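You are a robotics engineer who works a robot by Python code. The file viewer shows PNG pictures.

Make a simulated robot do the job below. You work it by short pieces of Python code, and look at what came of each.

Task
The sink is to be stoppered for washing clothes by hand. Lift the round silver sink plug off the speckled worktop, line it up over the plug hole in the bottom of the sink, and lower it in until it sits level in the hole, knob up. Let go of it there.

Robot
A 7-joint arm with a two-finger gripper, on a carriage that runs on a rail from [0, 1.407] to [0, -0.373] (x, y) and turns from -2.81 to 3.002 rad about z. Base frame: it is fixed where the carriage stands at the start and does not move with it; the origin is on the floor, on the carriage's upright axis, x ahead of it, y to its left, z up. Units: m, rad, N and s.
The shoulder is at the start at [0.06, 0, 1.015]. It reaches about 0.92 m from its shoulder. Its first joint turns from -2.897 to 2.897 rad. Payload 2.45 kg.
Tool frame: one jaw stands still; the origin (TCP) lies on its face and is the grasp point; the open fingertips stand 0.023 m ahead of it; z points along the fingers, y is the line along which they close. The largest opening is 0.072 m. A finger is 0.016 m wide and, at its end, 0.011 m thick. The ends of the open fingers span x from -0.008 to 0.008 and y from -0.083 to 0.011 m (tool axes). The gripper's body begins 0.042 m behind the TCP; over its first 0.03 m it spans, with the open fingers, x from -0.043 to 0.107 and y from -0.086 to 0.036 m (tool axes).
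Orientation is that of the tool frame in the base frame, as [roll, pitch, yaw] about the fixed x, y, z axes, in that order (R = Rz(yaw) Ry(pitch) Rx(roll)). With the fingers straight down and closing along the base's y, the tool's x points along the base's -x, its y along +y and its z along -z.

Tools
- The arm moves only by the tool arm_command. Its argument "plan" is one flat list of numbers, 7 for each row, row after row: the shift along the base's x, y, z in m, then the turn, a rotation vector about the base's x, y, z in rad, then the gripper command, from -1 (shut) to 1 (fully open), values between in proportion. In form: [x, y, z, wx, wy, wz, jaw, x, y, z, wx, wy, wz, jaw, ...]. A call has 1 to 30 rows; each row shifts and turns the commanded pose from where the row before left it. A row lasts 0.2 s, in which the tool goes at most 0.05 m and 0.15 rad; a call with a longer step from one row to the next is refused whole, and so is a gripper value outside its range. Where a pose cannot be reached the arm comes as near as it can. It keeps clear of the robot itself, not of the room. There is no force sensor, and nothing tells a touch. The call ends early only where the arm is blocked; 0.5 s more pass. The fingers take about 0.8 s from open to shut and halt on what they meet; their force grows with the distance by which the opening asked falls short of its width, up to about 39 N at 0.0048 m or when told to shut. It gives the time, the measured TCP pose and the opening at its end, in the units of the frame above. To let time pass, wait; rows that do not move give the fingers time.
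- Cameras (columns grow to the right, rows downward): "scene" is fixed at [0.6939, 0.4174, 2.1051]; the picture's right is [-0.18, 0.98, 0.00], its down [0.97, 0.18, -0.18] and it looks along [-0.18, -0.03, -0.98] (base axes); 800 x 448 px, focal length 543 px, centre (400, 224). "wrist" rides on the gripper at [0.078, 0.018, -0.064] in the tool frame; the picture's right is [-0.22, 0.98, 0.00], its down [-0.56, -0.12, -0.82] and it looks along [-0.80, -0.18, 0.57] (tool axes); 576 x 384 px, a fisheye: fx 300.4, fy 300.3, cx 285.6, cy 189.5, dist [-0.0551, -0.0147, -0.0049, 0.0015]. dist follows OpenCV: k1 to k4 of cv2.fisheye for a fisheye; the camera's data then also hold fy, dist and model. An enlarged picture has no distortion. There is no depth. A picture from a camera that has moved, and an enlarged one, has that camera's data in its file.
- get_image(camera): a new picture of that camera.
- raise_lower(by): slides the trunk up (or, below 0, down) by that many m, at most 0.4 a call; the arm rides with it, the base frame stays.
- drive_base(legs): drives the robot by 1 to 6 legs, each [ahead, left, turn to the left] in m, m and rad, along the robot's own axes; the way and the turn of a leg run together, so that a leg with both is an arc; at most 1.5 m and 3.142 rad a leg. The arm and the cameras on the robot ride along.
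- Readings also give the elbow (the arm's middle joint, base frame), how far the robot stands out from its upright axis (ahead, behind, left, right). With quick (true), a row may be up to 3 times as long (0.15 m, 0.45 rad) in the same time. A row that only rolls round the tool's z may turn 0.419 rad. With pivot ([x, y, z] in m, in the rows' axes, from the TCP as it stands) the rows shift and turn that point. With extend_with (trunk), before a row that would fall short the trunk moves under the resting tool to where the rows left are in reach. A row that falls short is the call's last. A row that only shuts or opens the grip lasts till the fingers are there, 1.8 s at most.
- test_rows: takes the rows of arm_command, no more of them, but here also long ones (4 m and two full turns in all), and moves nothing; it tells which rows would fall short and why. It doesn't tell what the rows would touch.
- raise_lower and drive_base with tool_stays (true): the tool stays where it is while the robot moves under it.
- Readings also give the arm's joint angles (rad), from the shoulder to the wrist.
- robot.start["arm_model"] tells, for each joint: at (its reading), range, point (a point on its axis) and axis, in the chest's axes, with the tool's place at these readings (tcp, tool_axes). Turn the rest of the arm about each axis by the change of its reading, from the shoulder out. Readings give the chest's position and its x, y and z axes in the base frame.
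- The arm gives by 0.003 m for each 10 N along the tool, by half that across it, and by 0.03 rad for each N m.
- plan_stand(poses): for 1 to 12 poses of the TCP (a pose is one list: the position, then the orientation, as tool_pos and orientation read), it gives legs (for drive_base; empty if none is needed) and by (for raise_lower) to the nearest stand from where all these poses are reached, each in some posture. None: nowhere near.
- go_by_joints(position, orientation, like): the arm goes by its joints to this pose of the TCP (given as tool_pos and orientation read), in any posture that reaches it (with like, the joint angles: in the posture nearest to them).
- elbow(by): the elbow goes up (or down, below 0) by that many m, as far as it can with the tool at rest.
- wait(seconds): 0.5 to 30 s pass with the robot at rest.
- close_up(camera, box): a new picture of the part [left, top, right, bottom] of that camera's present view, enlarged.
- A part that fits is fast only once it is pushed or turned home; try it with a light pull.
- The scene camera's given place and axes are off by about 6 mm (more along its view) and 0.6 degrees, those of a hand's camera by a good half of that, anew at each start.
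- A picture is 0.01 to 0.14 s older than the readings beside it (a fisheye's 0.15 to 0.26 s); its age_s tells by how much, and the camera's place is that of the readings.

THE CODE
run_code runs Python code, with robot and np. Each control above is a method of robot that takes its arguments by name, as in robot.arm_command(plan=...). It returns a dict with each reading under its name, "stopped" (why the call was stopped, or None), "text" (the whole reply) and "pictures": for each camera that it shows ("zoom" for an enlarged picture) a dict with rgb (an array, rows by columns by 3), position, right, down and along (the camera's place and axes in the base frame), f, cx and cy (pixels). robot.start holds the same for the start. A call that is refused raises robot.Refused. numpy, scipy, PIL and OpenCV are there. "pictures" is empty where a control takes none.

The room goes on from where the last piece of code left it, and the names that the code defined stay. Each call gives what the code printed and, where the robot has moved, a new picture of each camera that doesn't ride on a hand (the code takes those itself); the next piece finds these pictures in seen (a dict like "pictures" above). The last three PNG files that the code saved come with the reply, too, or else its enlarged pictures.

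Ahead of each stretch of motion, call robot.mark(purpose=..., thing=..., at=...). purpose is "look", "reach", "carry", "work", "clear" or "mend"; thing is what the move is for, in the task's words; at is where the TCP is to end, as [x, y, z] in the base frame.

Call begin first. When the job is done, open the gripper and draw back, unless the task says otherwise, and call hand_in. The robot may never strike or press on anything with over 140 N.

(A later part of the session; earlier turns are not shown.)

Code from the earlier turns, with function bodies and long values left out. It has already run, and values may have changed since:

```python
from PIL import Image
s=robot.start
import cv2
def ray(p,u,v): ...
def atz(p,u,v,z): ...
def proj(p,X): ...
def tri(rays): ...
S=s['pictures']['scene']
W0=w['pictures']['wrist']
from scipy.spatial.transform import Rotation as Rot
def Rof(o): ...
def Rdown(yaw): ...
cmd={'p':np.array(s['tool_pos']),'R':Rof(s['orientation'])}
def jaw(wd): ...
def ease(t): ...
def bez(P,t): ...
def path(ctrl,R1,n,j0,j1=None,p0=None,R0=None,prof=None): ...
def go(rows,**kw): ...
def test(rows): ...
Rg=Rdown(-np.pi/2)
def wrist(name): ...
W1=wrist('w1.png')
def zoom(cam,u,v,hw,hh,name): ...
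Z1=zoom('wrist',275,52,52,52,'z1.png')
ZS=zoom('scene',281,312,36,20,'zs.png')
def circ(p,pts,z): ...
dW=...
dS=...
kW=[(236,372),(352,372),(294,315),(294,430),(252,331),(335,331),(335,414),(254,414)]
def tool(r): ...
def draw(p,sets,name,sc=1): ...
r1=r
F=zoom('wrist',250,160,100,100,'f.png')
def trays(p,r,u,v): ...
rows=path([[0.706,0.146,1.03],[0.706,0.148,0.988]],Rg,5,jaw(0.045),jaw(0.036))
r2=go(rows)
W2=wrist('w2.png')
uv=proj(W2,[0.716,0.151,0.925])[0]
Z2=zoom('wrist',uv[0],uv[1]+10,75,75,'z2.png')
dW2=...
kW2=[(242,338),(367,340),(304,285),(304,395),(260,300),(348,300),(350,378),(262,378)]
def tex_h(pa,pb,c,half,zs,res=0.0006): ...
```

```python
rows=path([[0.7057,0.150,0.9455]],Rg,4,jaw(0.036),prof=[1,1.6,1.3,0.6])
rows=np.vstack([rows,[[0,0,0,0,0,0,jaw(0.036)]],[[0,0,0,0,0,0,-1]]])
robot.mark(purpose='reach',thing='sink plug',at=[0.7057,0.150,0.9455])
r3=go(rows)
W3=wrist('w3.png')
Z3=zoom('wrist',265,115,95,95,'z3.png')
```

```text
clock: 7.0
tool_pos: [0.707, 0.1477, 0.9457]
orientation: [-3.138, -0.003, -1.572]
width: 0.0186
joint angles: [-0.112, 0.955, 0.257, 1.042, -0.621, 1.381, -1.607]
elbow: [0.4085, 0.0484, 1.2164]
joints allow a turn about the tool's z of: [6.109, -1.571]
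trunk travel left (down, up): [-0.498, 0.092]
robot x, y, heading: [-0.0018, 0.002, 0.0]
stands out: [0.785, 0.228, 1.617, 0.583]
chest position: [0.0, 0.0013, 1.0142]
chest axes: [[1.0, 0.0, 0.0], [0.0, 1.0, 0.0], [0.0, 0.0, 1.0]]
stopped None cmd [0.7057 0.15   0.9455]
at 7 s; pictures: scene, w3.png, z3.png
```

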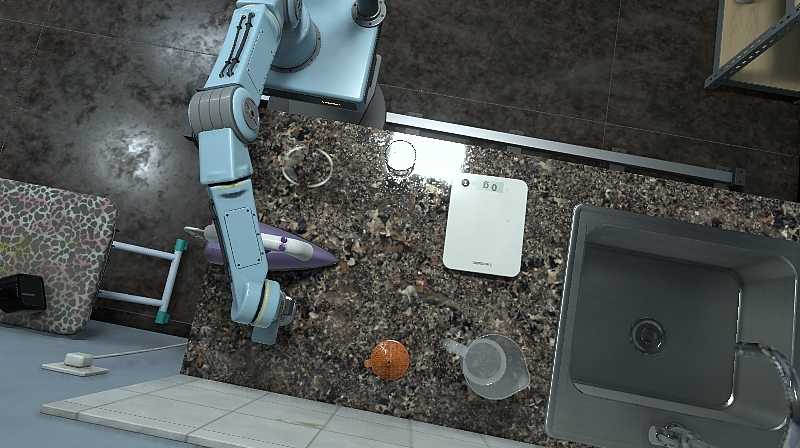

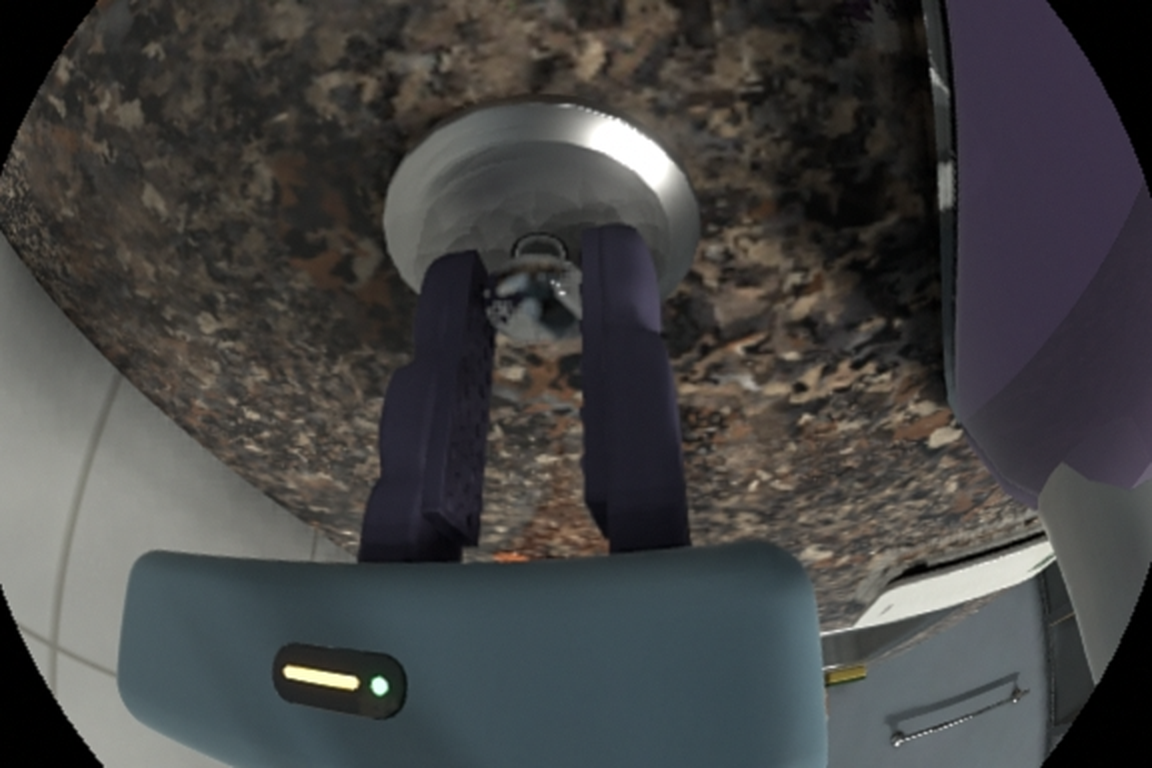

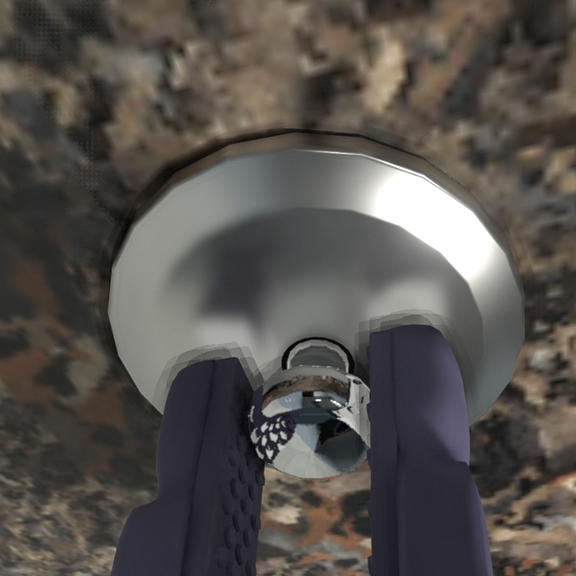

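```python
ZK=robot.close_up(camera='scene',box=[540,195,800,448])['pictures']['zoom']
Image.fromarray(np.clip(cv2.resize(ZK['rgb'],None,fx=2,fy=2,interpolation=cv2.INTER_CUBIC)*1.7,0,255).astype(np.uint8)).save('k.png')
ZH=zoom('scene',647,336,40,24,'zh.png')
Image.fromarray(np.clip(ZH['rgb']*2.0,0,255).astype(np.uint8)).save('zh.png')
for nm,(u,v) in dict(front1=(600,225),front2=(770,256),left1=(583,250),left2=(571,365),right=(795,300),back1=(600,398),back2=(760,429),outerFL=(577,204),outerBL=(547,436),tapbase=(672,432)).items():
    print(nm,atz(S,u,v,0.903).round(3))
for z in (0.68,0.70,0.72,0.74,0.76): print(z,'hole',atz(S,647.5,335.5,z).round(3),'floor right',atz(S,738,340,z).round(3),'floor front',atz(S,660,256,z).round(3),'floor back',atz(S,660,396,z).round(3))
for z in (1.1,1.15,1.2,1.25):print(z,'spout',atz(S,737,348,z).round(3))
dW3=[(109,305),(113,275),(135,230),(170,186),(225,157),(295,149),(370,156),(524,320),(513,368),(480,412),(120,356),(160,410)]
for z in (0.91,0.915,0.92):print(z,circ(Z3,dW3,z))
```

```text
front1 [0.393 0.82  0.903]
front2 [0.394 1.201 0.903]
left1 [0.456 0.789 0.903]
left2 [0.709 0.794 0.903]
right [0.482 1.261 0.903]
back1 [0.765 0.863 0.903]
back2 [0.767 1.201 0.903]
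outerFL [0.354 0.763 0.903]
outerBL [0.862 0.762 0.903]
tapbase [0.806 1.02  0.903]
0.68 hole [0.603 1.048 0.68 ] floor right [0.572 1.278 0.68 ] floor front [0.391 1.061 0.68 ] floor back [0.746 1.094 0.68 ]
0.7 hole [0.604 1.039 0.7  ] floor right [0.574 1.266 0.7  ] floor front [0.395 1.052 0.7  ] floor back [0.746 1.084 0.7  ]
0.72 hole [0.605 1.03  0.72 ] floor right [0.575 1.254 0.72 ] floor front [0.4   1.042 0.72 ] floor back [0.745 1.075 0.72 ]
0.74 hole [0.607 1.022 0.74 ] floor right [0.577 1.242 0.74 ] floor front [0.404 1.033 0.74 ] floor back [0.744 1.065 0.74 ]
0.76 hole [0.608 1.013 0.76 ] floor right [0.579 1.23  0.76 ] floor front [0.408 1.024 0.76 ] floor back [0.743 1.056 0.76 ]
1.1 spout [0.622 1.024 1.1  ]
1.15 spout [0.626 0.993 1.15 ]
1.2 spout [0.63  0.963 1.2  ]
1.25 spout [0.633 0.933 1.25 ]
0.91 (array([0.7157, 0.1546, 0.0351]), 0.00046)
0.915 (array([0.7143, 0.1503, 0.0333]), 0.00044)
0.92 (array([0.713 , 0.1461, 0.0315]), 0.00042)
at 7 s; pictures: k.png, zh.png
```

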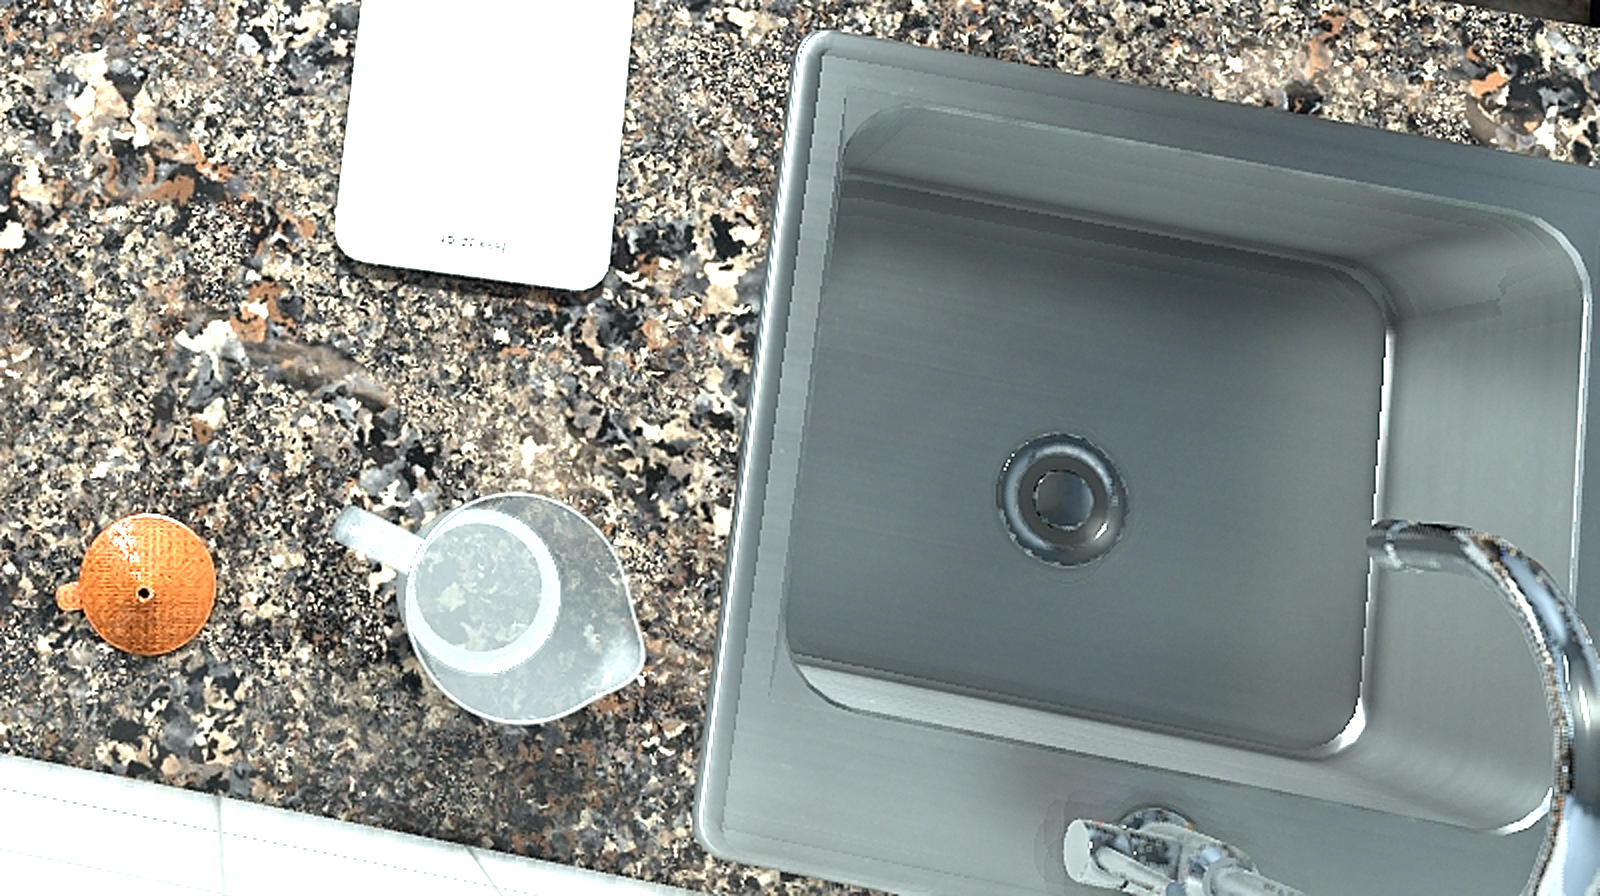

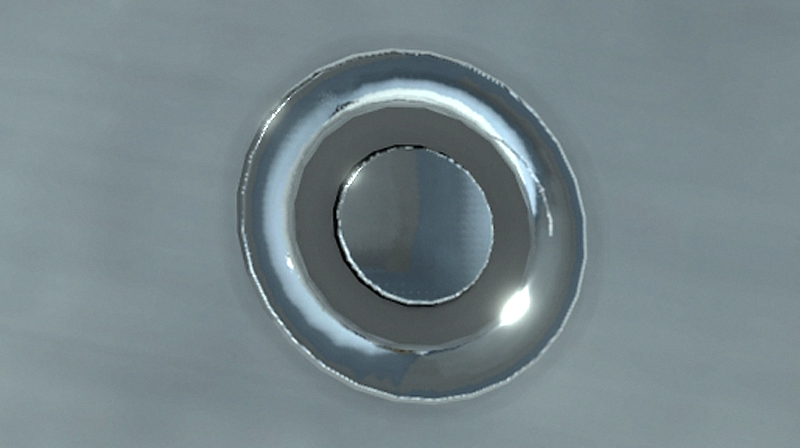

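```python
ZA=robot.close_up(camera='scene',box=[170,230,340,370])['pictures']['zoom']
AM=s['arm_model']
def fk(q,chest):
    T=np.eye(4); pts=[];axs=[]
    for a0,p,ax,qi in zip(AM['at'],AM['point'],AM['axis'],q):
        p=np.array(p);ax=np.array(ax)/np.linalg.norm(ax)
        pts.append(T[:3,:3]@p+T[:3,3]+chest);axs.append(T[:3,:3]@ax)
        R=Rot.from_rotvec(ax*(qi-a0)).as_matrix(); M=np.eye(4);M[:3,:3]=R;M[:3,3]=p-R@p
        T=T@M
    return np.array(pts),np.array(axs),T[:3,:3]@np.array(AM['tcp'])+T[:3,3]+chest,T[:3,:3]@np.array(AM['tool_axes']).T
P,A,t,_=fk(r3['joint angles'],np.array(r3['chest position']))
print(P.round(3),A.round(2),t.round(4))
off=np.array([-0.006,0.008,0])
th=np.linspace(0,2*np.pi,40)
sets=[(P+off,(255,0,0)),(np.array([P[5]+off-A[5]*k for k in np.arange(-0.04,0.121,0.02)]),(0,255,0)),(np.array([P[5]+off-A[4]*k for k in np.arange(0,0.3,0.02)]),(255,255,0)),(P[5]+off+0.05*np.c_[np.cos(th),np.sin(th),0*th],(255,0,255))]
draw(ZA,sets,'arm.png',2)
Image.fromarray(cv2.resize(S['rgb'][0:130,0:130],None,fx=6,fy=6,interpolation=cv2.INTER_CUBIC)).save('arm0.png')
P0,A0,_,_=fk(s['joint angles'],np.array(s['chest position']))
print(proj(S,P0+off)*6, proj(S,np.array([P0[5]+off+[0,0,k] for k in (-0.1816,0,0.05,0.1)]))*6)
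```

```text
[[6.000e-02 1.000e-03 8.460e-01]
 [6.000e-02 1.000e-03 1.014e+00]
 [1.590e-01 1.200e-02 1.085e+00]
 [4.090e-01 5.000e-02 1.218e+00]
 [5.160e-01 8.000e-02 1.212e+00]
 [7.060e-01 1.500e-01 1.126e+00]
 [7.060e-01 1.500e-01 1.056e+00]] [[ 0.    0.   -1.  ]
 [-0.11  0.99  0.  ]
 [ 0.81  0.09  0.58]
 [-0.25  0.94  0.21]
 [ 0.86  0.32 -0.39]
 [ 0.03  0.86 -0.5 ]
 [ 0.   -0.   -1.  ]] [0.7064 0.1502 0.9446]
[[1719.68495225  251.95602677]
 [1626.0020139    17.41451391]
 [1512.64988393 -160.08295376]
 [1002.76825783 -674.21417567]
 [ 634.88107642 -416.03220159]
 [ 103.32330063  283.35113675]
 [ 282.33108963  413.71288338]] [[ 516.64550347  584.22064606]
 [ 103.32330063  283.35113675]
 [ -44.37614271  175.83632449]
 [-212.37838405   53.54250246]]
at 7 s; pictures: arm.png, arm0.png
```

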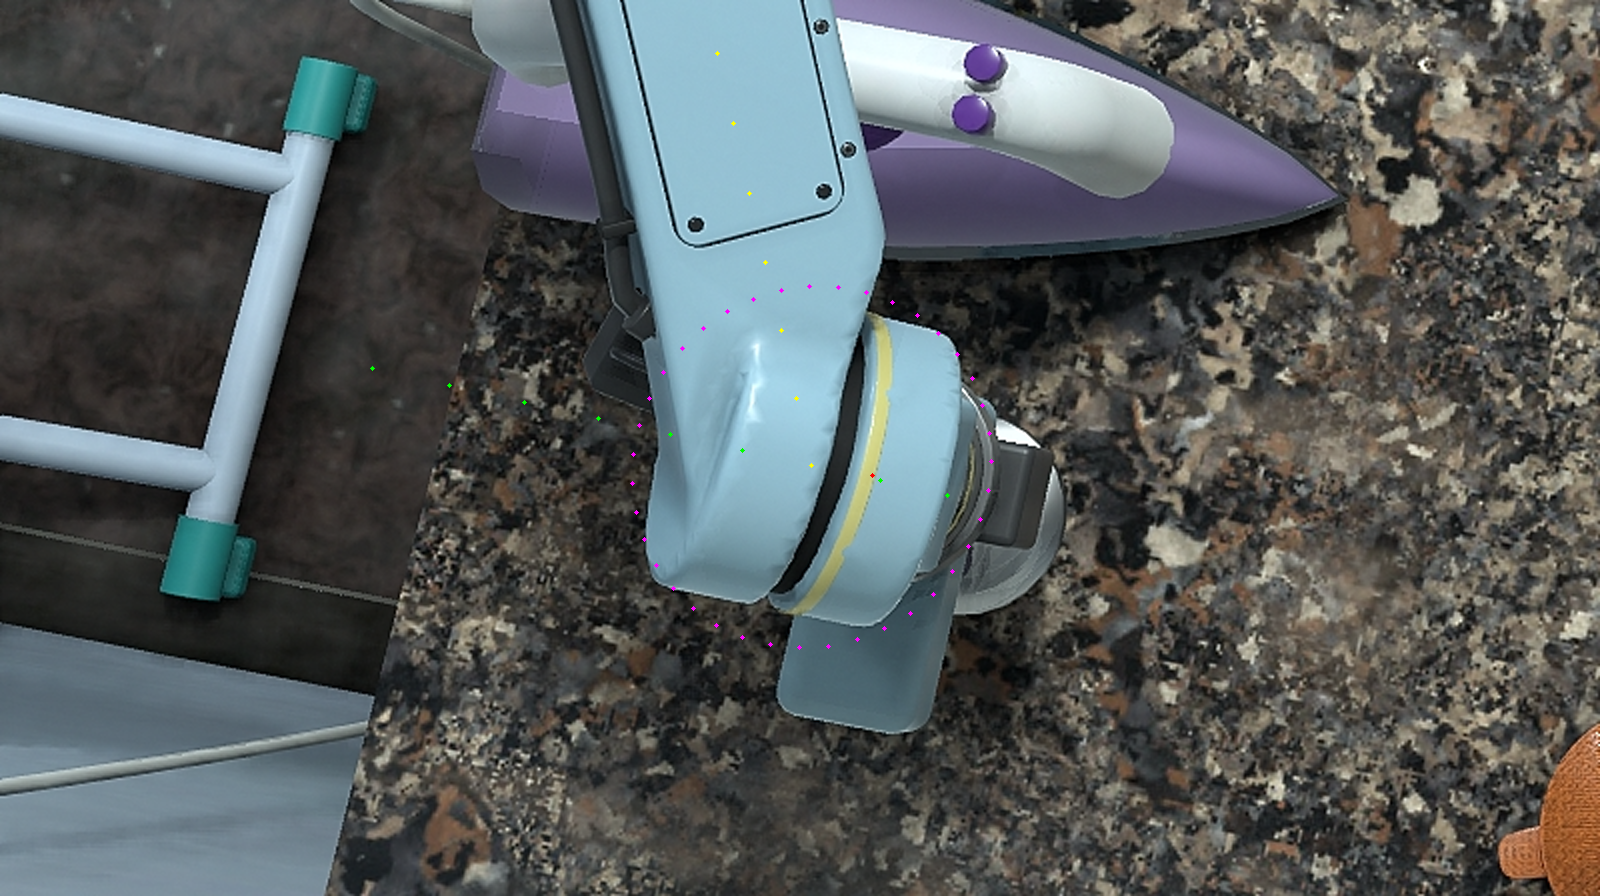

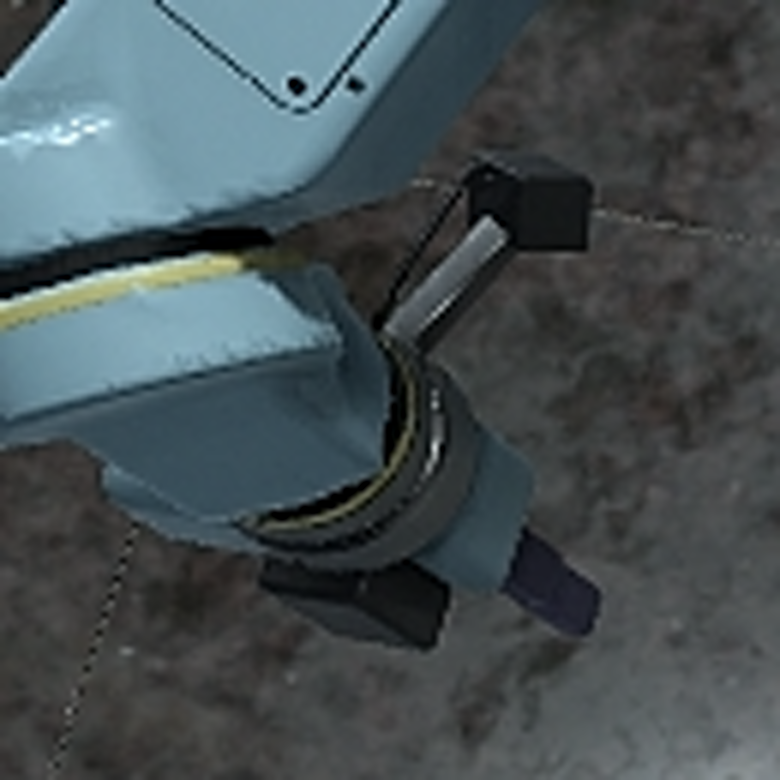

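```python
rows=path([[0.706,0.150,1.12],[0.73,0.155,1.19],[0.50,0.17,1.15]],Rg,12,-1)
print((cmd['p']+np.cumsum(rows[:,:3],0)).round(3))
t=test(rows)
pts=cmd['p']+np.cumsum(rows[:,:3],0)
assert 'every row' in t['text'] and all(p[2]>1.13 for p in pts if p[0]<0.665)
robot.mark(purpose='carry',thing='sink plug',at=[0.50,0.17,1.15])
r4=go(rows)
W4=wrist('w4.png')
Z4=zoom('wrist',265,115,95,95,'z4.png')
```

```text
[[0.706 0.15  0.958]
 [0.706 0.15  0.984]
 [0.707 0.15  1.023]
 [0.706 0.151 1.061]
 [0.701 0.152 1.1  ]
 [0.685 0.155 1.134]
 [0.653 0.158 1.155]
 [0.615 0.162 1.161]
 [0.576 0.165 1.16 ]
 [0.538 0.167 1.156]
 [0.513 0.169 1.152]
 [0.5   0.17  1.15 ]]
max step 0.03861817305073306 1.743152798421051e-33
every row is in reach
clock: 9.9
tool_pos: [0.5014, 0.1701, 1.1493]
orientation: [-3.138, -0.003, -1.572]
width: 0.0186
joint angles: [-0.157, 0.293, 0.276, 1.593, -0.524, 1.501, -1.559]
elbow: [0.2087, 0.0313, 1.3952]
joints allow a turn about the tool's z of: [6.283, -1.571]
trunk travel left (down, up): [-0.498, 0.092]
robot x, y, heading: [-0.0018, 0.002, 0.0]
stands out: [0.579, 0.228, 1.617, 0.583]
chest position: [0.0001, 0.0013, 1.0142]
chest axes: [[1.0, 0.0, -0.0001], [0.0, 1.0, 0.0], [0.0001, 0.0, 1.0]]
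stopped None cmd [0.5  0.17 1.15]
at 10 s; pictures: scene, w4.png, z4.png
```

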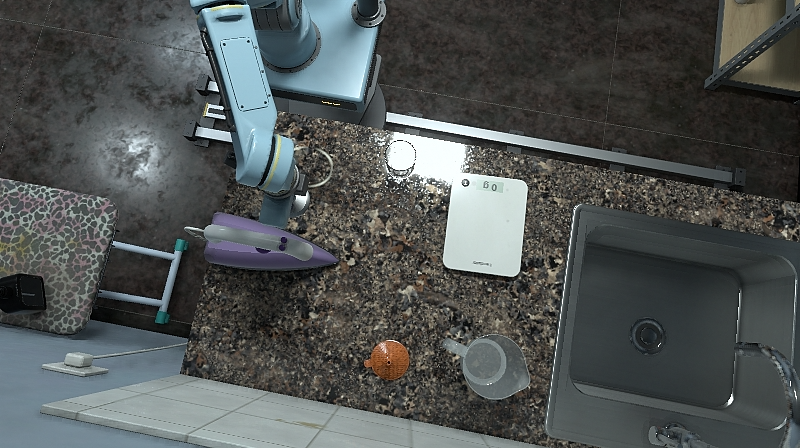

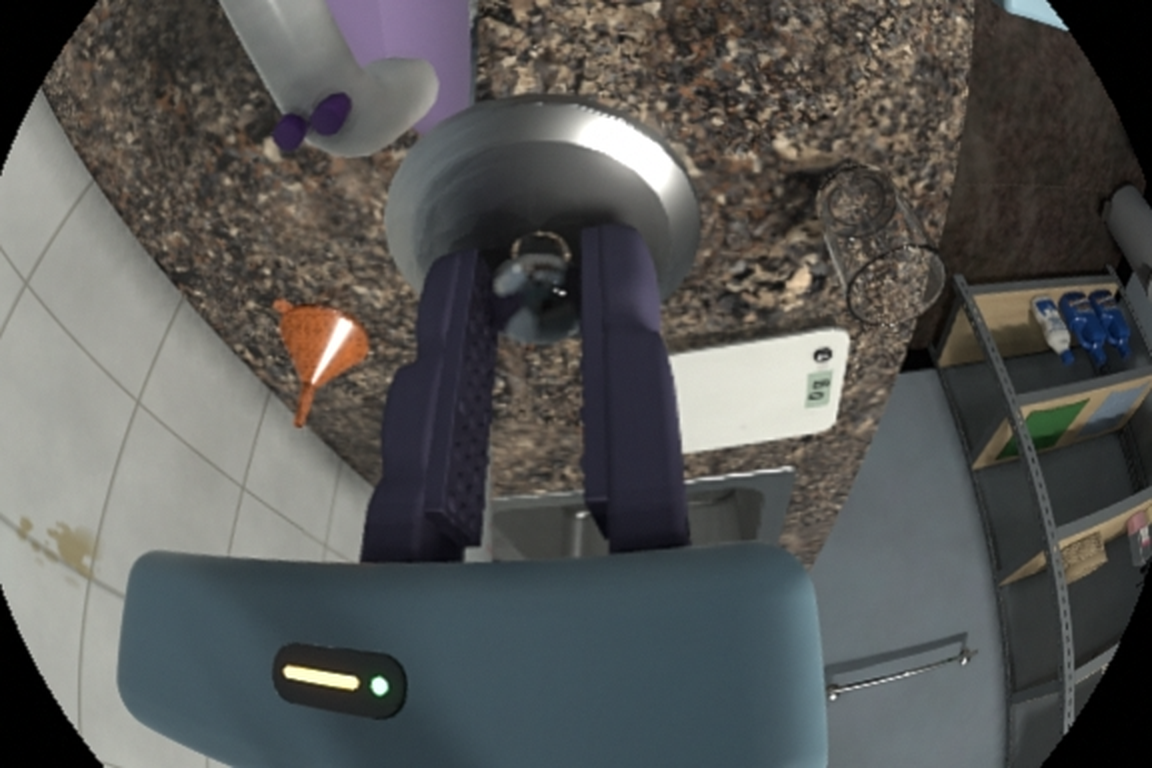

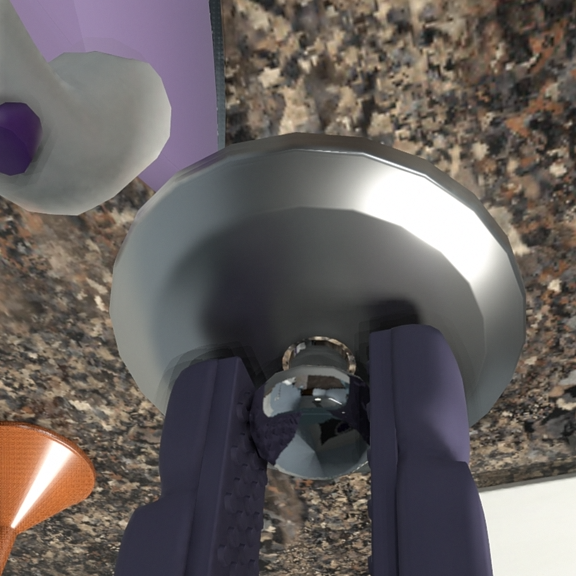

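```python
robot.mark(purpose='carry',thing='sink plug',at=[0.50,0.92,1.15])
r5=robot.drive_base(legs=[[0,0.75,0]]); print(r5['text'],r5['stopped'])
W5=wrist('w5.png')
print(proj(W5,[[0.612,1.018,0.73],[0.628,1.018,1.10]]))
```

```text
clock: 14.2
tool_pos: [0.5015, 0.9362, 1.1508]
orientation: [-3.139, -0.003, -1.576]
width: 0.0186
joint angles: [-0.157, 0.295, 0.276, 1.592, -0.524, 1.503, -1.559]
elbow: [0.2079, 0.804, 1.3917]
trunk travel left (down, up): [-0.498, 0.092]
robot x, y, heading: [0.0033, 0.7697, 0.0]
stands out: [0.579, 0.228, 0.849, 1.351]
chest position: [-0.0006, 0.7674, 1.0152]
chest axes: [[1.0, -0.0015, 0.0], [0.0015, 1.0, 0.0001], [0.0, -0.0001, 1.0]] None
[[233.19708558  16.87391345]
 [152.62638331 207.62523634]]
at 14 s; pictures: scene, w5.png
```

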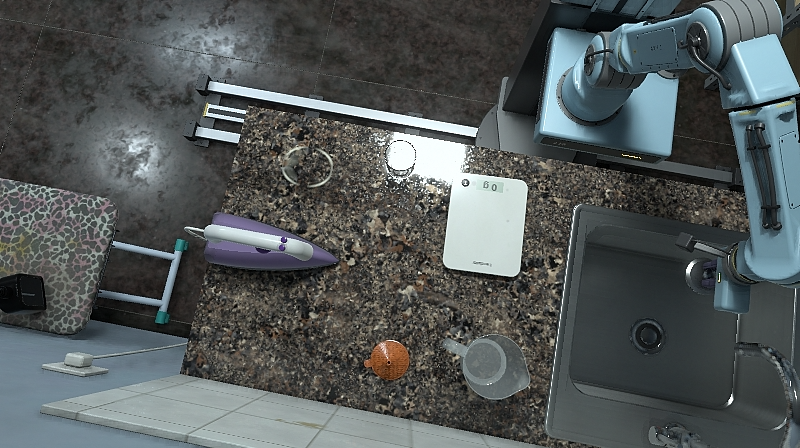

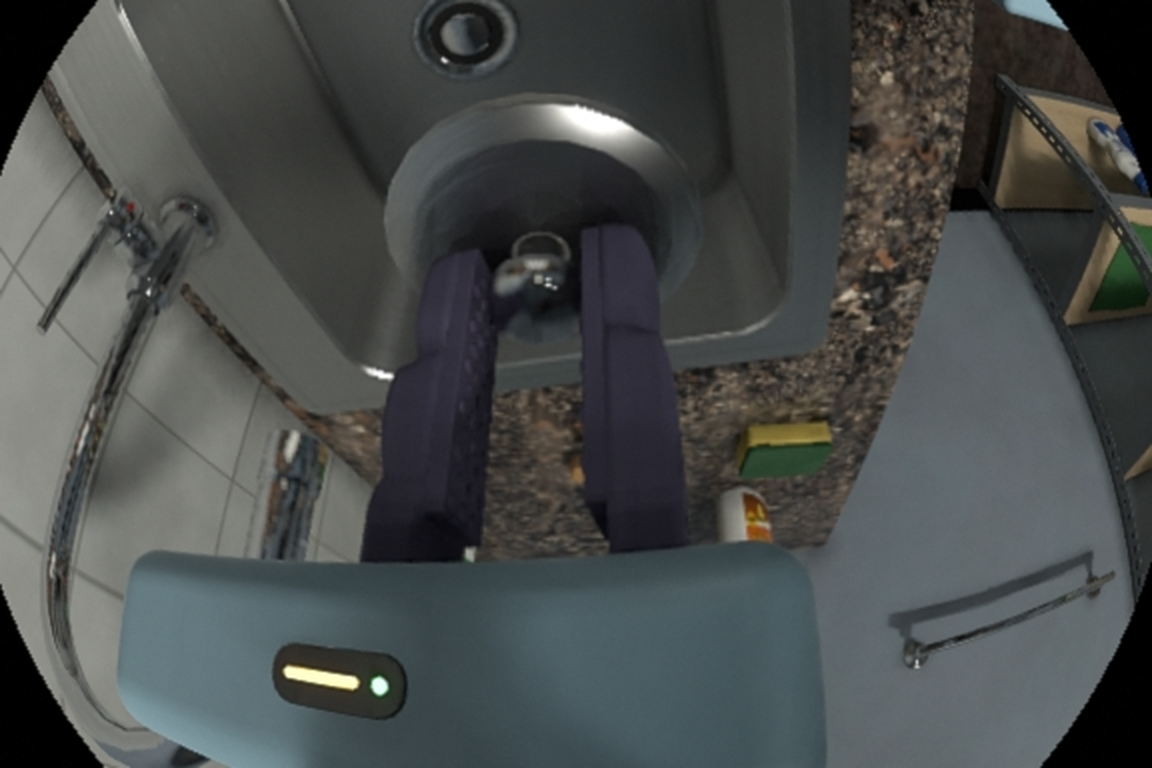

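```python
Z5=zoom('wrist',233,32,36,32,'z5.png')
Image.fromarray(np.clip(Z5['rgb']*1.8,0,255).astype(np.uint8)).save('z5.png')
ZT=zoom('wrist',150,235,55,50,'zt.png')
ZH=zoom('scene',647,336,40,24,'zh.png')
Image.fromarray(np.clip(ZH['rgb']*2.0,0,255).astype(np.uint8)).save('zh.png')
print({k:v for k,v in Z5.items() if k!='rgb'})
print(tri([ray(S,737,348),ray(W5,290/2,435/2)]))
print(tri([ray(S,647.5,335.5),ray(W5,466/2,35/2)]))
print(tri([ray(S,672,432),ray(W5,186/2,222/2)]))
```

```text
{'position': array([0.4828, 0.8582, 1.2139]), 'right': array([-0.9753,  0.221 , -0.0054]), 'down': array([0.1227, 0.5618, 0.8181]), 'along': array([ 0.1839,  0.7973, -0.575 ]), 'f': 1668.6, 'cx': 647.2, 'cy': 1326.8, 'age_s': 0.172}
(array([0.62478686, 1.01177806, 1.11517768]), [np.float64(0.002513416021206756), np.float64(0.0025134160212066047)])
(array([0.60695735, 1.01302786, 0.7546063 ]), [np.float64(0.002057287929617681), np.float64(0.0020572879296173975)])
(array([0.80430662, 1.00899045, 0.92357315]), [np.float64(0.00030023258853200855), np.float64(0.0003002325885315275)])
at 14 s; pictures: z5.png, zt.png, zh.png
```

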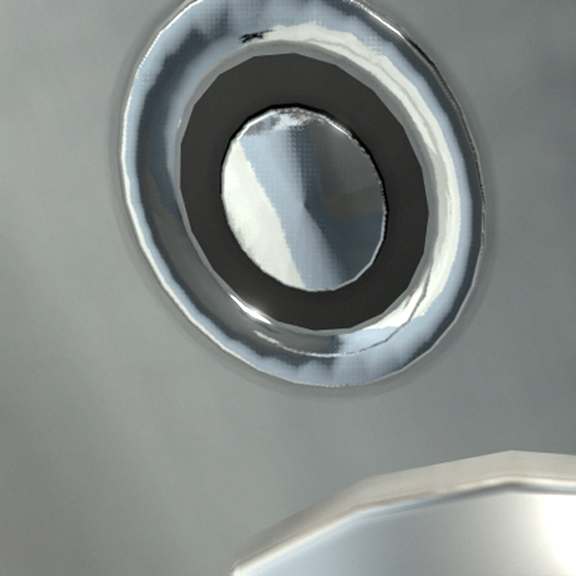

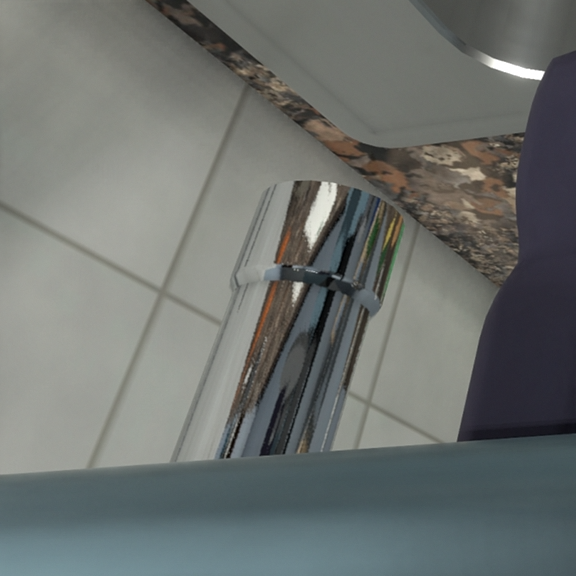

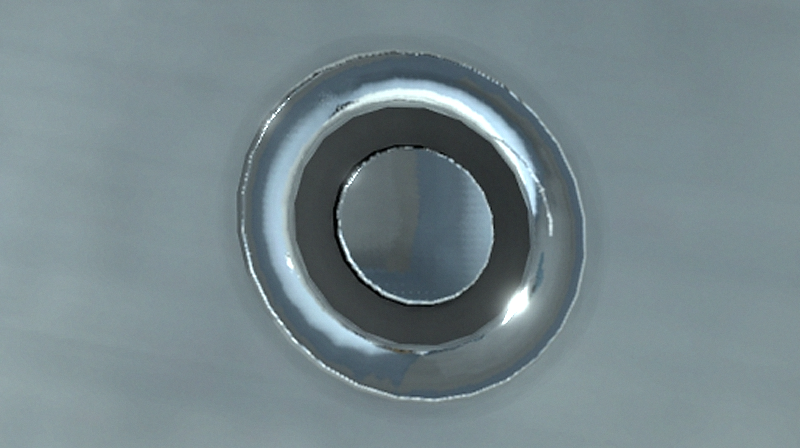

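```python
oW=[(121,150),(128,85),(156,25),(128,210),(160,280),(215,342),(280,378),(345,386),(410,365),(460,310),(483,235),(478,160),(448,88),(405,35)]
iW=[(180,172),(187,112),(218,72),(270,54),(320,57),(375,90),(412,145),(428,205),(420,272),(385,312),(325,331),(270,315),(220,275),(192,225)]
cW=[(221,185),(235,135),(287,108),(340,124),(375,165),(386,215),(368,268),(320,292),(268,275),(233,235)]
oS=[(238,200),(258,128),(315,74),(395,49),(475,64),(540,115),(582,190),(584,270),(550,347),(490,389),(425,401),(350,384),(285,335),(247,270)]
iS=[(295,215),(305,162),(345,120),(400,106),(460,119),(510,165),(530,225),(522,285),(480,335),(420,349),(360,333),(312,285)]
cS=[(337,215),(355,168),(410,146),(465,167),(493,225),(475,280),(420,304),(360,278)]
for z in (0.71,0.72,0.73,0.74,0.75):
    print(z,'outer',circ(Z5,oW,z),circ(ZH,oS,z)); print('     inner',circ(Z5,iW,z),circ(ZH,iS,z)); print('     centre',circ(Z5,cW,z),circ(ZH,cS,z))
```

```text
0.71 outer (array([0.6176, 1.0246, 0.0482]), 0.00086) (array([0.6055, 1.0372, 0.0469]), 0.0008)
     inner (array([0.6172, 1.0247, 0.033 ]), 0.00079) (array([0.6063, 1.0372, 0.0322]), 0.00065)
     centre (array([0.618 , 1.0255, 0.022 ]), 0.00019) (array([0.6055, 1.0378, 0.0211]), 0.00024)
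0.72 outer (array([0.6149, 1.0213, 0.0472]), 0.00085) (array([0.6061, 1.0328, 0.0465]), 0.00079)
     inner (array([0.6145, 1.0214, 0.0324]), 0.00078) (array([0.6069, 1.0328, 0.032 ]), 0.00064)
     centre (array([0.6153, 1.0222, 0.0215]), 0.00019) (array([0.6062, 1.0333, 0.0209]), 0.00024)
0.73 outer (array([0.6122, 1.018 , 0.0463]), 0.00083) (array([0.6067, 1.0283, 0.0462]), 0.00078)
     inner (array([0.6119, 1.0181, 0.0317]), 0.00076) (array([0.6075, 1.0283, 0.0318]), 0.00064)
     centre (array([0.6126, 1.0189, 0.0211]), 0.00018) (array([0.6068, 1.0289, 0.0208]), 0.00023)
0.74 outer (array([0.6096, 1.0147, 0.0453]), 0.00081) (array([0.6074, 1.0239, 0.0459]), 0.00078)
     inner (array([0.6092, 1.0148, 0.0311]), 0.00075) (array([0.6081, 1.0239, 0.0315]), 0.00063)
     centre (array([0.61  , 1.0156, 0.0207]), 0.00018) (array([0.6074, 1.0245, 0.0206]), 0.00023)
0.75 outer (array([0.6069, 1.0114, 0.0444]), 0.0008) (array([0.608 , 1.0195, 0.0455]), 0.00077)
     inner (array([0.6065, 1.0115, 0.0304]), 0.00073) (array([0.6088, 1.0194, 0.0313]), 0.00063)
     centre (array([0.6073, 1.0123, 0.0202]), 0.00018) (array([0.6081, 1.02  , 0.0205]), 0.00023)
at 14 s; pictures: none, as the robot has not moved
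```

```python
cmd['p']=np.array([0.5005,0.9362,1.1505])
rows=path([[0.500,0.936,1.02],[0.498,0.965,0.87],[0.515,0.99,0.83]],cmd['R'],11,-1)
print((cmd['p']+np.cumsum(rows[:,:3],0)).round(3))
t=test(np.vstack([rows,[[0.089,0.026,-0.03,0,0,0,-1],[0,0,-0.04,0,0,0,-1]]]))
assert 'every row' in t['text']
robot.mark(purpose='carry',thing='sink plug',at=[0.604,1.016,0.775])
r6=go(rows)
W6=wrist('w6.png')
uv=proj(W6,[0.612,1.018,0.73])[0];print(uv)
Z6=zoom('wrist',uv[0],max(uv[1],80),80,80,'z6.png')
Image.fromarray(np.clip(cv2.resize(Z6['rgb'],None,fx=2,fy=2,interpolation=cv2.INTER_CUBIC)*1.5,0,255).astype(np.uint8)).save('z6.png')
```

```text
[[0.5   0.936 1.138]
 [0.5   0.937 1.114]
 [0.5   0.939 1.078]
 [0.5   0.942 1.041]
 [0.5   0.946 1.005]
 [0.501 0.952 0.969]
 [0.502 0.958 0.933]
 [0.504 0.966 0.898]
 [0.507 0.976 0.863]
 [0.512 0.985 0.84 ]
 [0.515 0.99  0.83 ]]
max step 0.09745255255764211 0.0
every row is in reach
clock: 16.9
tool_pos: [0.5141, 0.9915, 0.8289]
orientation: [-3.137, 0.0, -1.572]
width: 0.0186
joint angles: [-0.33, 0.794, 0.185, 1.847, -0.429, 0.606, -1.026]
elbow: [0.3573, 0.8771, 1.272]
joints allow a turn about the tool's z of: [6.283, -2.443]
trunk travel left (down, up): [-0.498, 0.092]
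robot x, y, heading: [0.0033, 0.7701, 0.0]
stands out: [0.591, 0.228, 0.849, 1.351]
chest position: [-0.0006, 0.7678, 1.0152]
chest axes: [[1.0, -0.0015, 0.0], [0.0015, 1.0, 0.0], [0.0, 0.0, 1.0]]
stopped None cmd [0.515 0.99  0.83 ]
[162.58449382 105.75385794]
at 17 s; pictures: scene, w6.png, z6.png
```

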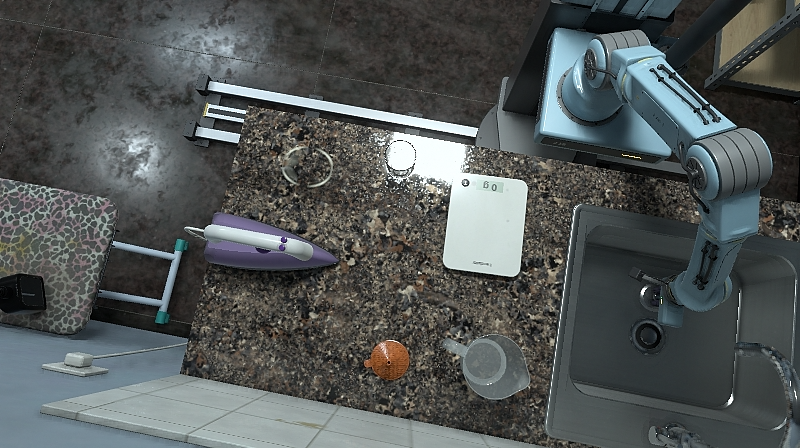

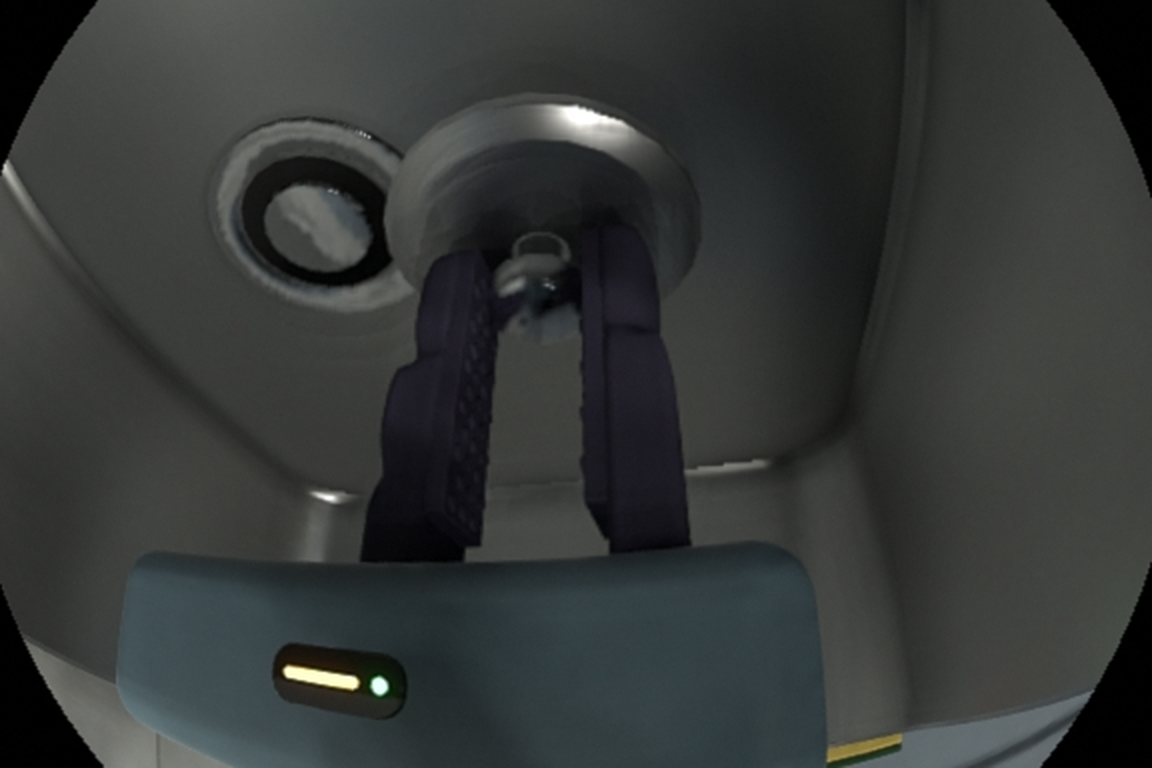

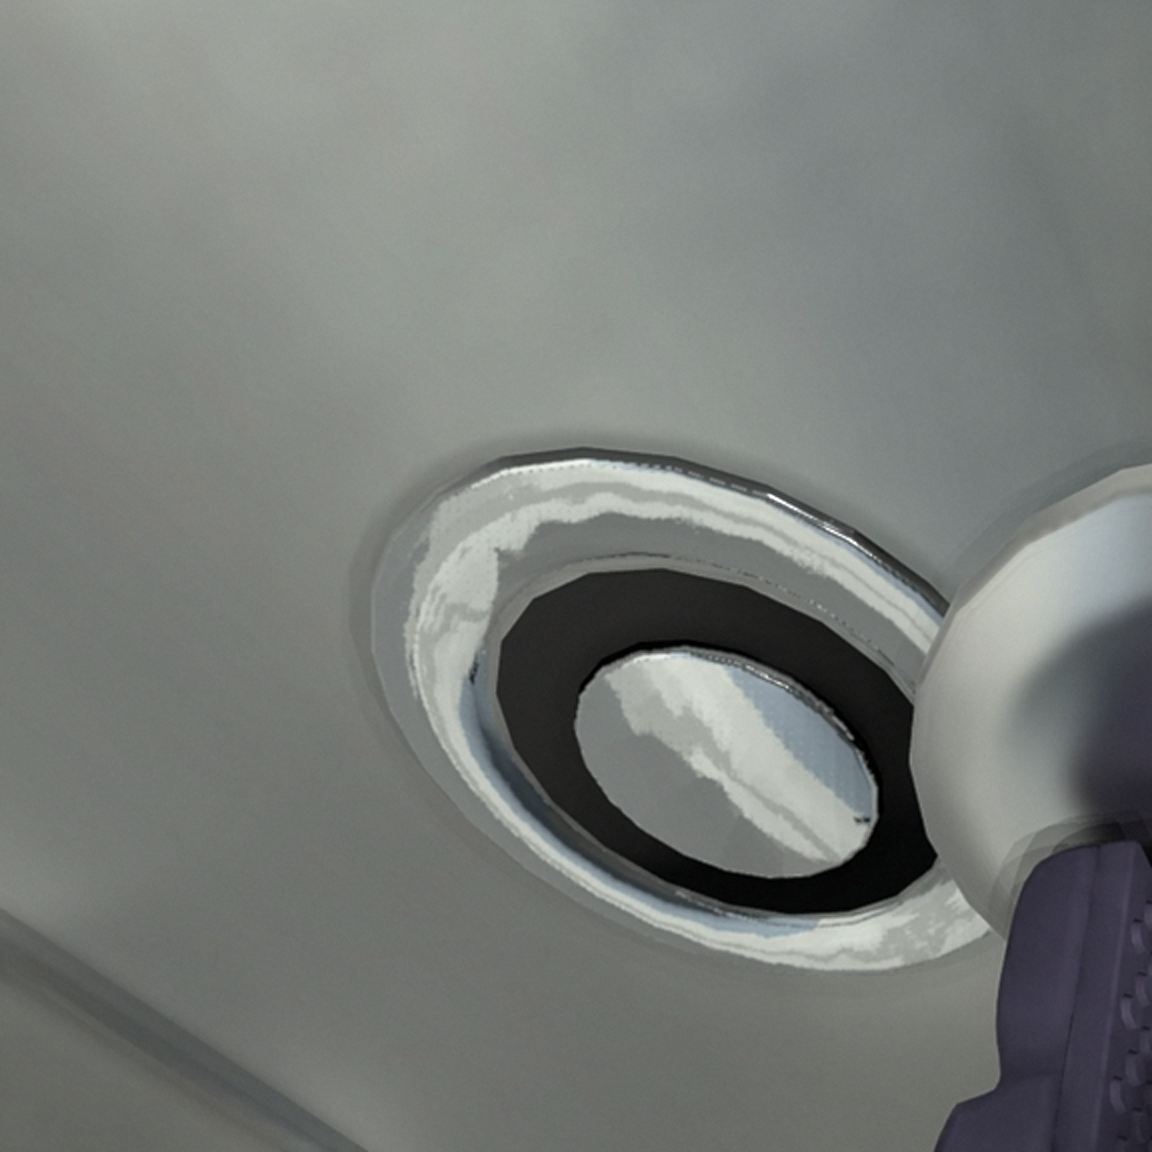

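```python
h=lambda L:[(u/2,v/2) for u,v in L]
oW6=h([(370,610),(381,555),(425,500),(497,460),(585,448),(680,458),(770,488),(850,528),(915,575),(383,688),(425,768),(490,843),(570,903),(660,948),(750,972),(850,980)])
iW6=h([(497,700),(500,645),(533,600),(590,574),(665,569),(750,588),(830,626),(890,676),(520,762),(570,818),(635,865),(710,899),(790,914),(860,909),(915,886)])
cW6=h([(575,722),(587,680),(625,653),(680,643),(740,655),(800,685),(850,728),(878,785),(873,835),(845,864),(790,878),(720,868),(650,834),(595,780)])
for z in (0.72,0.725,0.73,0.735,0.74):
    print(z,'outer',circ(Z5,oW,z),circ(Z6,oW6,z),circ(ZH,oS,z)[0]); print('     inner',circ(Z5,iW,z),circ(Z6,iW6,z),circ(ZH,iS,z)[0]); print('     centre',circ(Z5,cW,z),circ(Z6,cW6,z),circ(ZH,cS,z)[0])
Z6p=zoom('wrist',265,115,95,95,'z6p.png')
print({k:v for k,v in Z6p.items() if k!='rgb'})
ZS6=zoom('scene',652,315,70,45,'zs6.png')
```

```text
0.72 outer (array([0.6149, 1.0213, 0.0472]), 0.00085) (array([0.6264, 1.0317, 0.0536]), 0.00084) [0.6061 1.0328 0.0465]
     inner (array([0.6145, 1.0214, 0.0324]), 0.00078) (array([0.6265, 1.0306, 0.0356]), 0.00037) [0.6069 1.0328 0.032 ]
     centre (array([0.6153, 1.0222, 0.0215]), 0.00019) (array([0.6278, 1.0318, 0.0243]), 0.00041) [0.6062 1.0333 0.0209]
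0.725 outer (array([0.6136, 1.0197, 0.0468]), 0.00084) (array([0.6227, 1.0283, 0.052 ]), 0.00082) [0.6064 1.0306 0.0464]
     inner (array([0.6132, 1.0198, 0.032 ]), 0.00077) (array([0.6227, 1.0272, 0.0346]), 0.00036) [0.6072 1.0305 0.0319]
     centre (array([0.614 , 1.0206, 0.0213]), 0.00018) (array([0.624 , 1.0284, 0.0236]), 0.0004) [0.6065 1.0311 0.0208]
0.73 outer (array([0.6122, 1.018 , 0.0463]), 0.00083) (array([0.6189, 1.025 , 0.0505]), 0.00079) [0.6067 1.0283 0.0462]
     inner (array([0.6119, 1.0181, 0.0317]), 0.00076) (array([0.6189, 1.0239, 0.0336]), 0.00035) [0.6075 1.0283 0.0318]
     centre (array([0.6126, 1.0189, 0.0211]), 0.00018) (array([0.6202, 1.025 , 0.0229]), 0.00039) [0.6068 1.0289 0.0208]
0.735 outer (array([0.6109, 1.0164, 0.0458]), 0.00082) (array([0.6151, 1.0216, 0.049 ]), 0.00077) [0.6071 1.0261 0.046 ]
     inner (array([0.6105, 1.0165, 0.0314]), 0.00075) (array([0.6152, 1.0205, 0.0326]), 0.00034) [0.6078 1.0261 0.0316]
     centre (array([0.6113, 1.0172, 0.0209]), 0.00018) (array([0.6164, 1.0216, 0.0222]), 0.00038) [0.6071 1.0267 0.0207]
0.74 outer (array([0.6096, 1.0147, 0.0453]), 0.00081) (array([0.6113, 1.0182, 0.0474]), 0.00075) [0.6074 1.0239 0.0459]
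     inner (array([0.6092, 1.0148, 0.0311]), 0.00075) (array([0.6114, 1.0171, 0.0315]), 0.00033) [0.6081 1.0239 0.0315]
     centre (array([0.61  , 1.0156, 0.0207]), 0.00018) (array([0.6126, 1.0182, 0.0215]), 0.00036) [0.6074 1.0245 0.0206]
{'position': array([0.4952, 0.9139, 0.8938]), 'right': array([-0.9755,  0.2202, -0.0047]), 'down': array([0.1226, 0.5606, 0.8189]), 'along': array([ 0.1829,  0.7982, -0.5739]), 'f': 741.9, 'cx': 356.7, 'cy': 521.8, 'age_s': 0.172}
at 17 s; pictures: z6p.png, zs6.png
```

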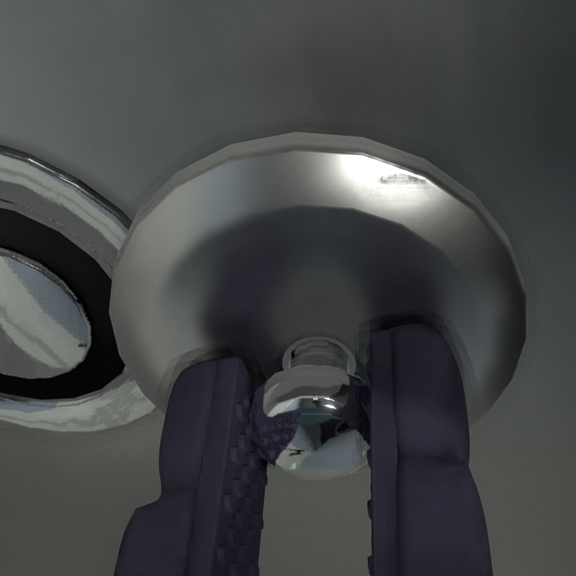

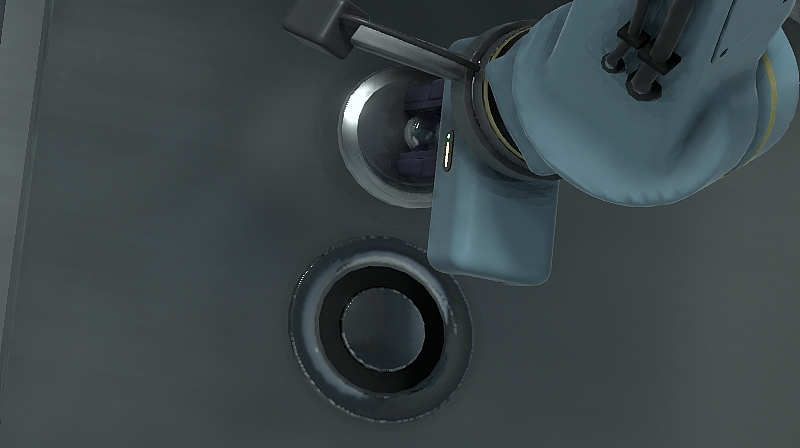

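```python
dW6=[(111,305),(115,277),(137,232),(172,188),(227,159),(297,151),(370,158),(526,320),(515,368),(482,412),(122,356),(162,410)]
print(Z3['position'],Z6p['position'])
for z in (0.795,0.797,0.799,0.801): print(z,circ(Z6p,dW6,z))
pS=[(343,130),(347,105),(363,82),(385,70),(348,160),(368,188),(398,205),(425,207)]
for z in (0.795,0.799): print('scene plug',z,circ(ZS6,pS,z))
iS6=[(319,325),(328,288),(355,269),(380,266),(415,277),(440,305),(444,335),(432,373),(385,393),(345,379),(325,352)]
for z in (0.74,0.743,0.746): print('scene hole',z,circ(ZS6,iS6,z),circ(Z6,iW6,z),circ(Z6,oW6,z))
P,A,t,_=fk(r6['joint angles'],np.array(r6['chest position'])); print(t)
```

```text
[0.6893 0.0701 1.0094] [0.4952 0.9139 0.8938]
0.795 (array([0.5213, 0.9982, 0.0348]), 0.00042)
0.797 (array([0.5208, 0.9965, 0.0341]), 0.00041)
0.799 (array([0.5202, 0.9948, 0.0334]), 0.0004)
0.801 (array([0.5197, 0.9931, 0.0327]), 0.00039)
scene plug 0.795 (array([0.5179, 1.0051, 0.0338]), 0.00042)
scene plug 0.799 (array([0.5184, 1.0033, 0.0336]), 0.00042)
scene hole 0.74 (array([0.6076, 1.0239, 0.0313]), 0.00076) (array([0.6114, 1.0171, 0.0315]), 0.00033) (array([0.6113, 1.0182, 0.0474]), 0.00075)
scene hole 0.743 (array([0.6078, 1.0225, 0.0312]), 0.00076) (array([0.6091, 1.0151, 0.0309]), 0.00032) (array([0.6091, 1.0161, 0.0465]), 0.00073)
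scene hole 0.746 (array([0.6079, 1.0212, 0.0311]), 0.00076) (array([0.6069, 1.0131, 0.0303]), 0.00031) (array([0.6068, 1.0141, 0.0456]), 0.00072)
[0.51275847 0.99251261 0.8292126 ]
at 17 s; pictures: none, as the robot has not moved
```

```python
p0=cmd['p'].copy(); goal=p0+[0.089,0.020,-0.027]
rows=path([p0+[0.05,0.012,-0.012],goal+[0,0,0.014],goal],cmd['R'],6,-1)
robot.mark(purpose='carry',thing='sink plug',at=[float(goal[0]),float(goal[1]),0.785])
r7=go(rows)
W7=wrist('w7.png')
Z7=zoom('wrist',265,105,105,105,'z7.png')
Image.fromarray(np.clip(cv2.resize(Z7['rgb'],None,fx=2,fy=2,interpolation=cv2.INTER_CUBIC)*1.5,0,255).astype(np.uint8)).save('z7.png')
ZS7=zoom('scene',655,336,45,28,'zs7.png')
Image.fromarray(np.clip(ZS7['rgb']*1.8,0,255).astype(np.uint8)).save('zs7.png')
```

```text
clock: 18.5
tool_pos: [0.6063, 1.011, 0.803]
orientation: [-3.137, 0.0, -1.572]
width: 0.0186
joint angles: [-0.302, 0.991, 0.199, 1.463, -0.478, 0.827, -1.173]
elbow: [0.4027, 0.8843, 1.2058]
joints allow a turn about the tool's z of: [6.109, -2.094]
trunk travel left (down, up): [-0.498, 0.092]
robot x, y, heading: [0.0033, 0.7701, 0.0]
stands out: [0.683, 0.228, 0.849, 1.351]
chest position: [-0.0006, 0.7678, 1.0152]
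chest axes: [[1.0, -0.0015, 0.0], [0.0015, 1.0, 0.0], [0.0, 0.0, 1.0]]
stopped None cmd [0.604 1.01  0.803]
at 18 s; pictures: scene, w7.png, z7.png, zs7.png
```

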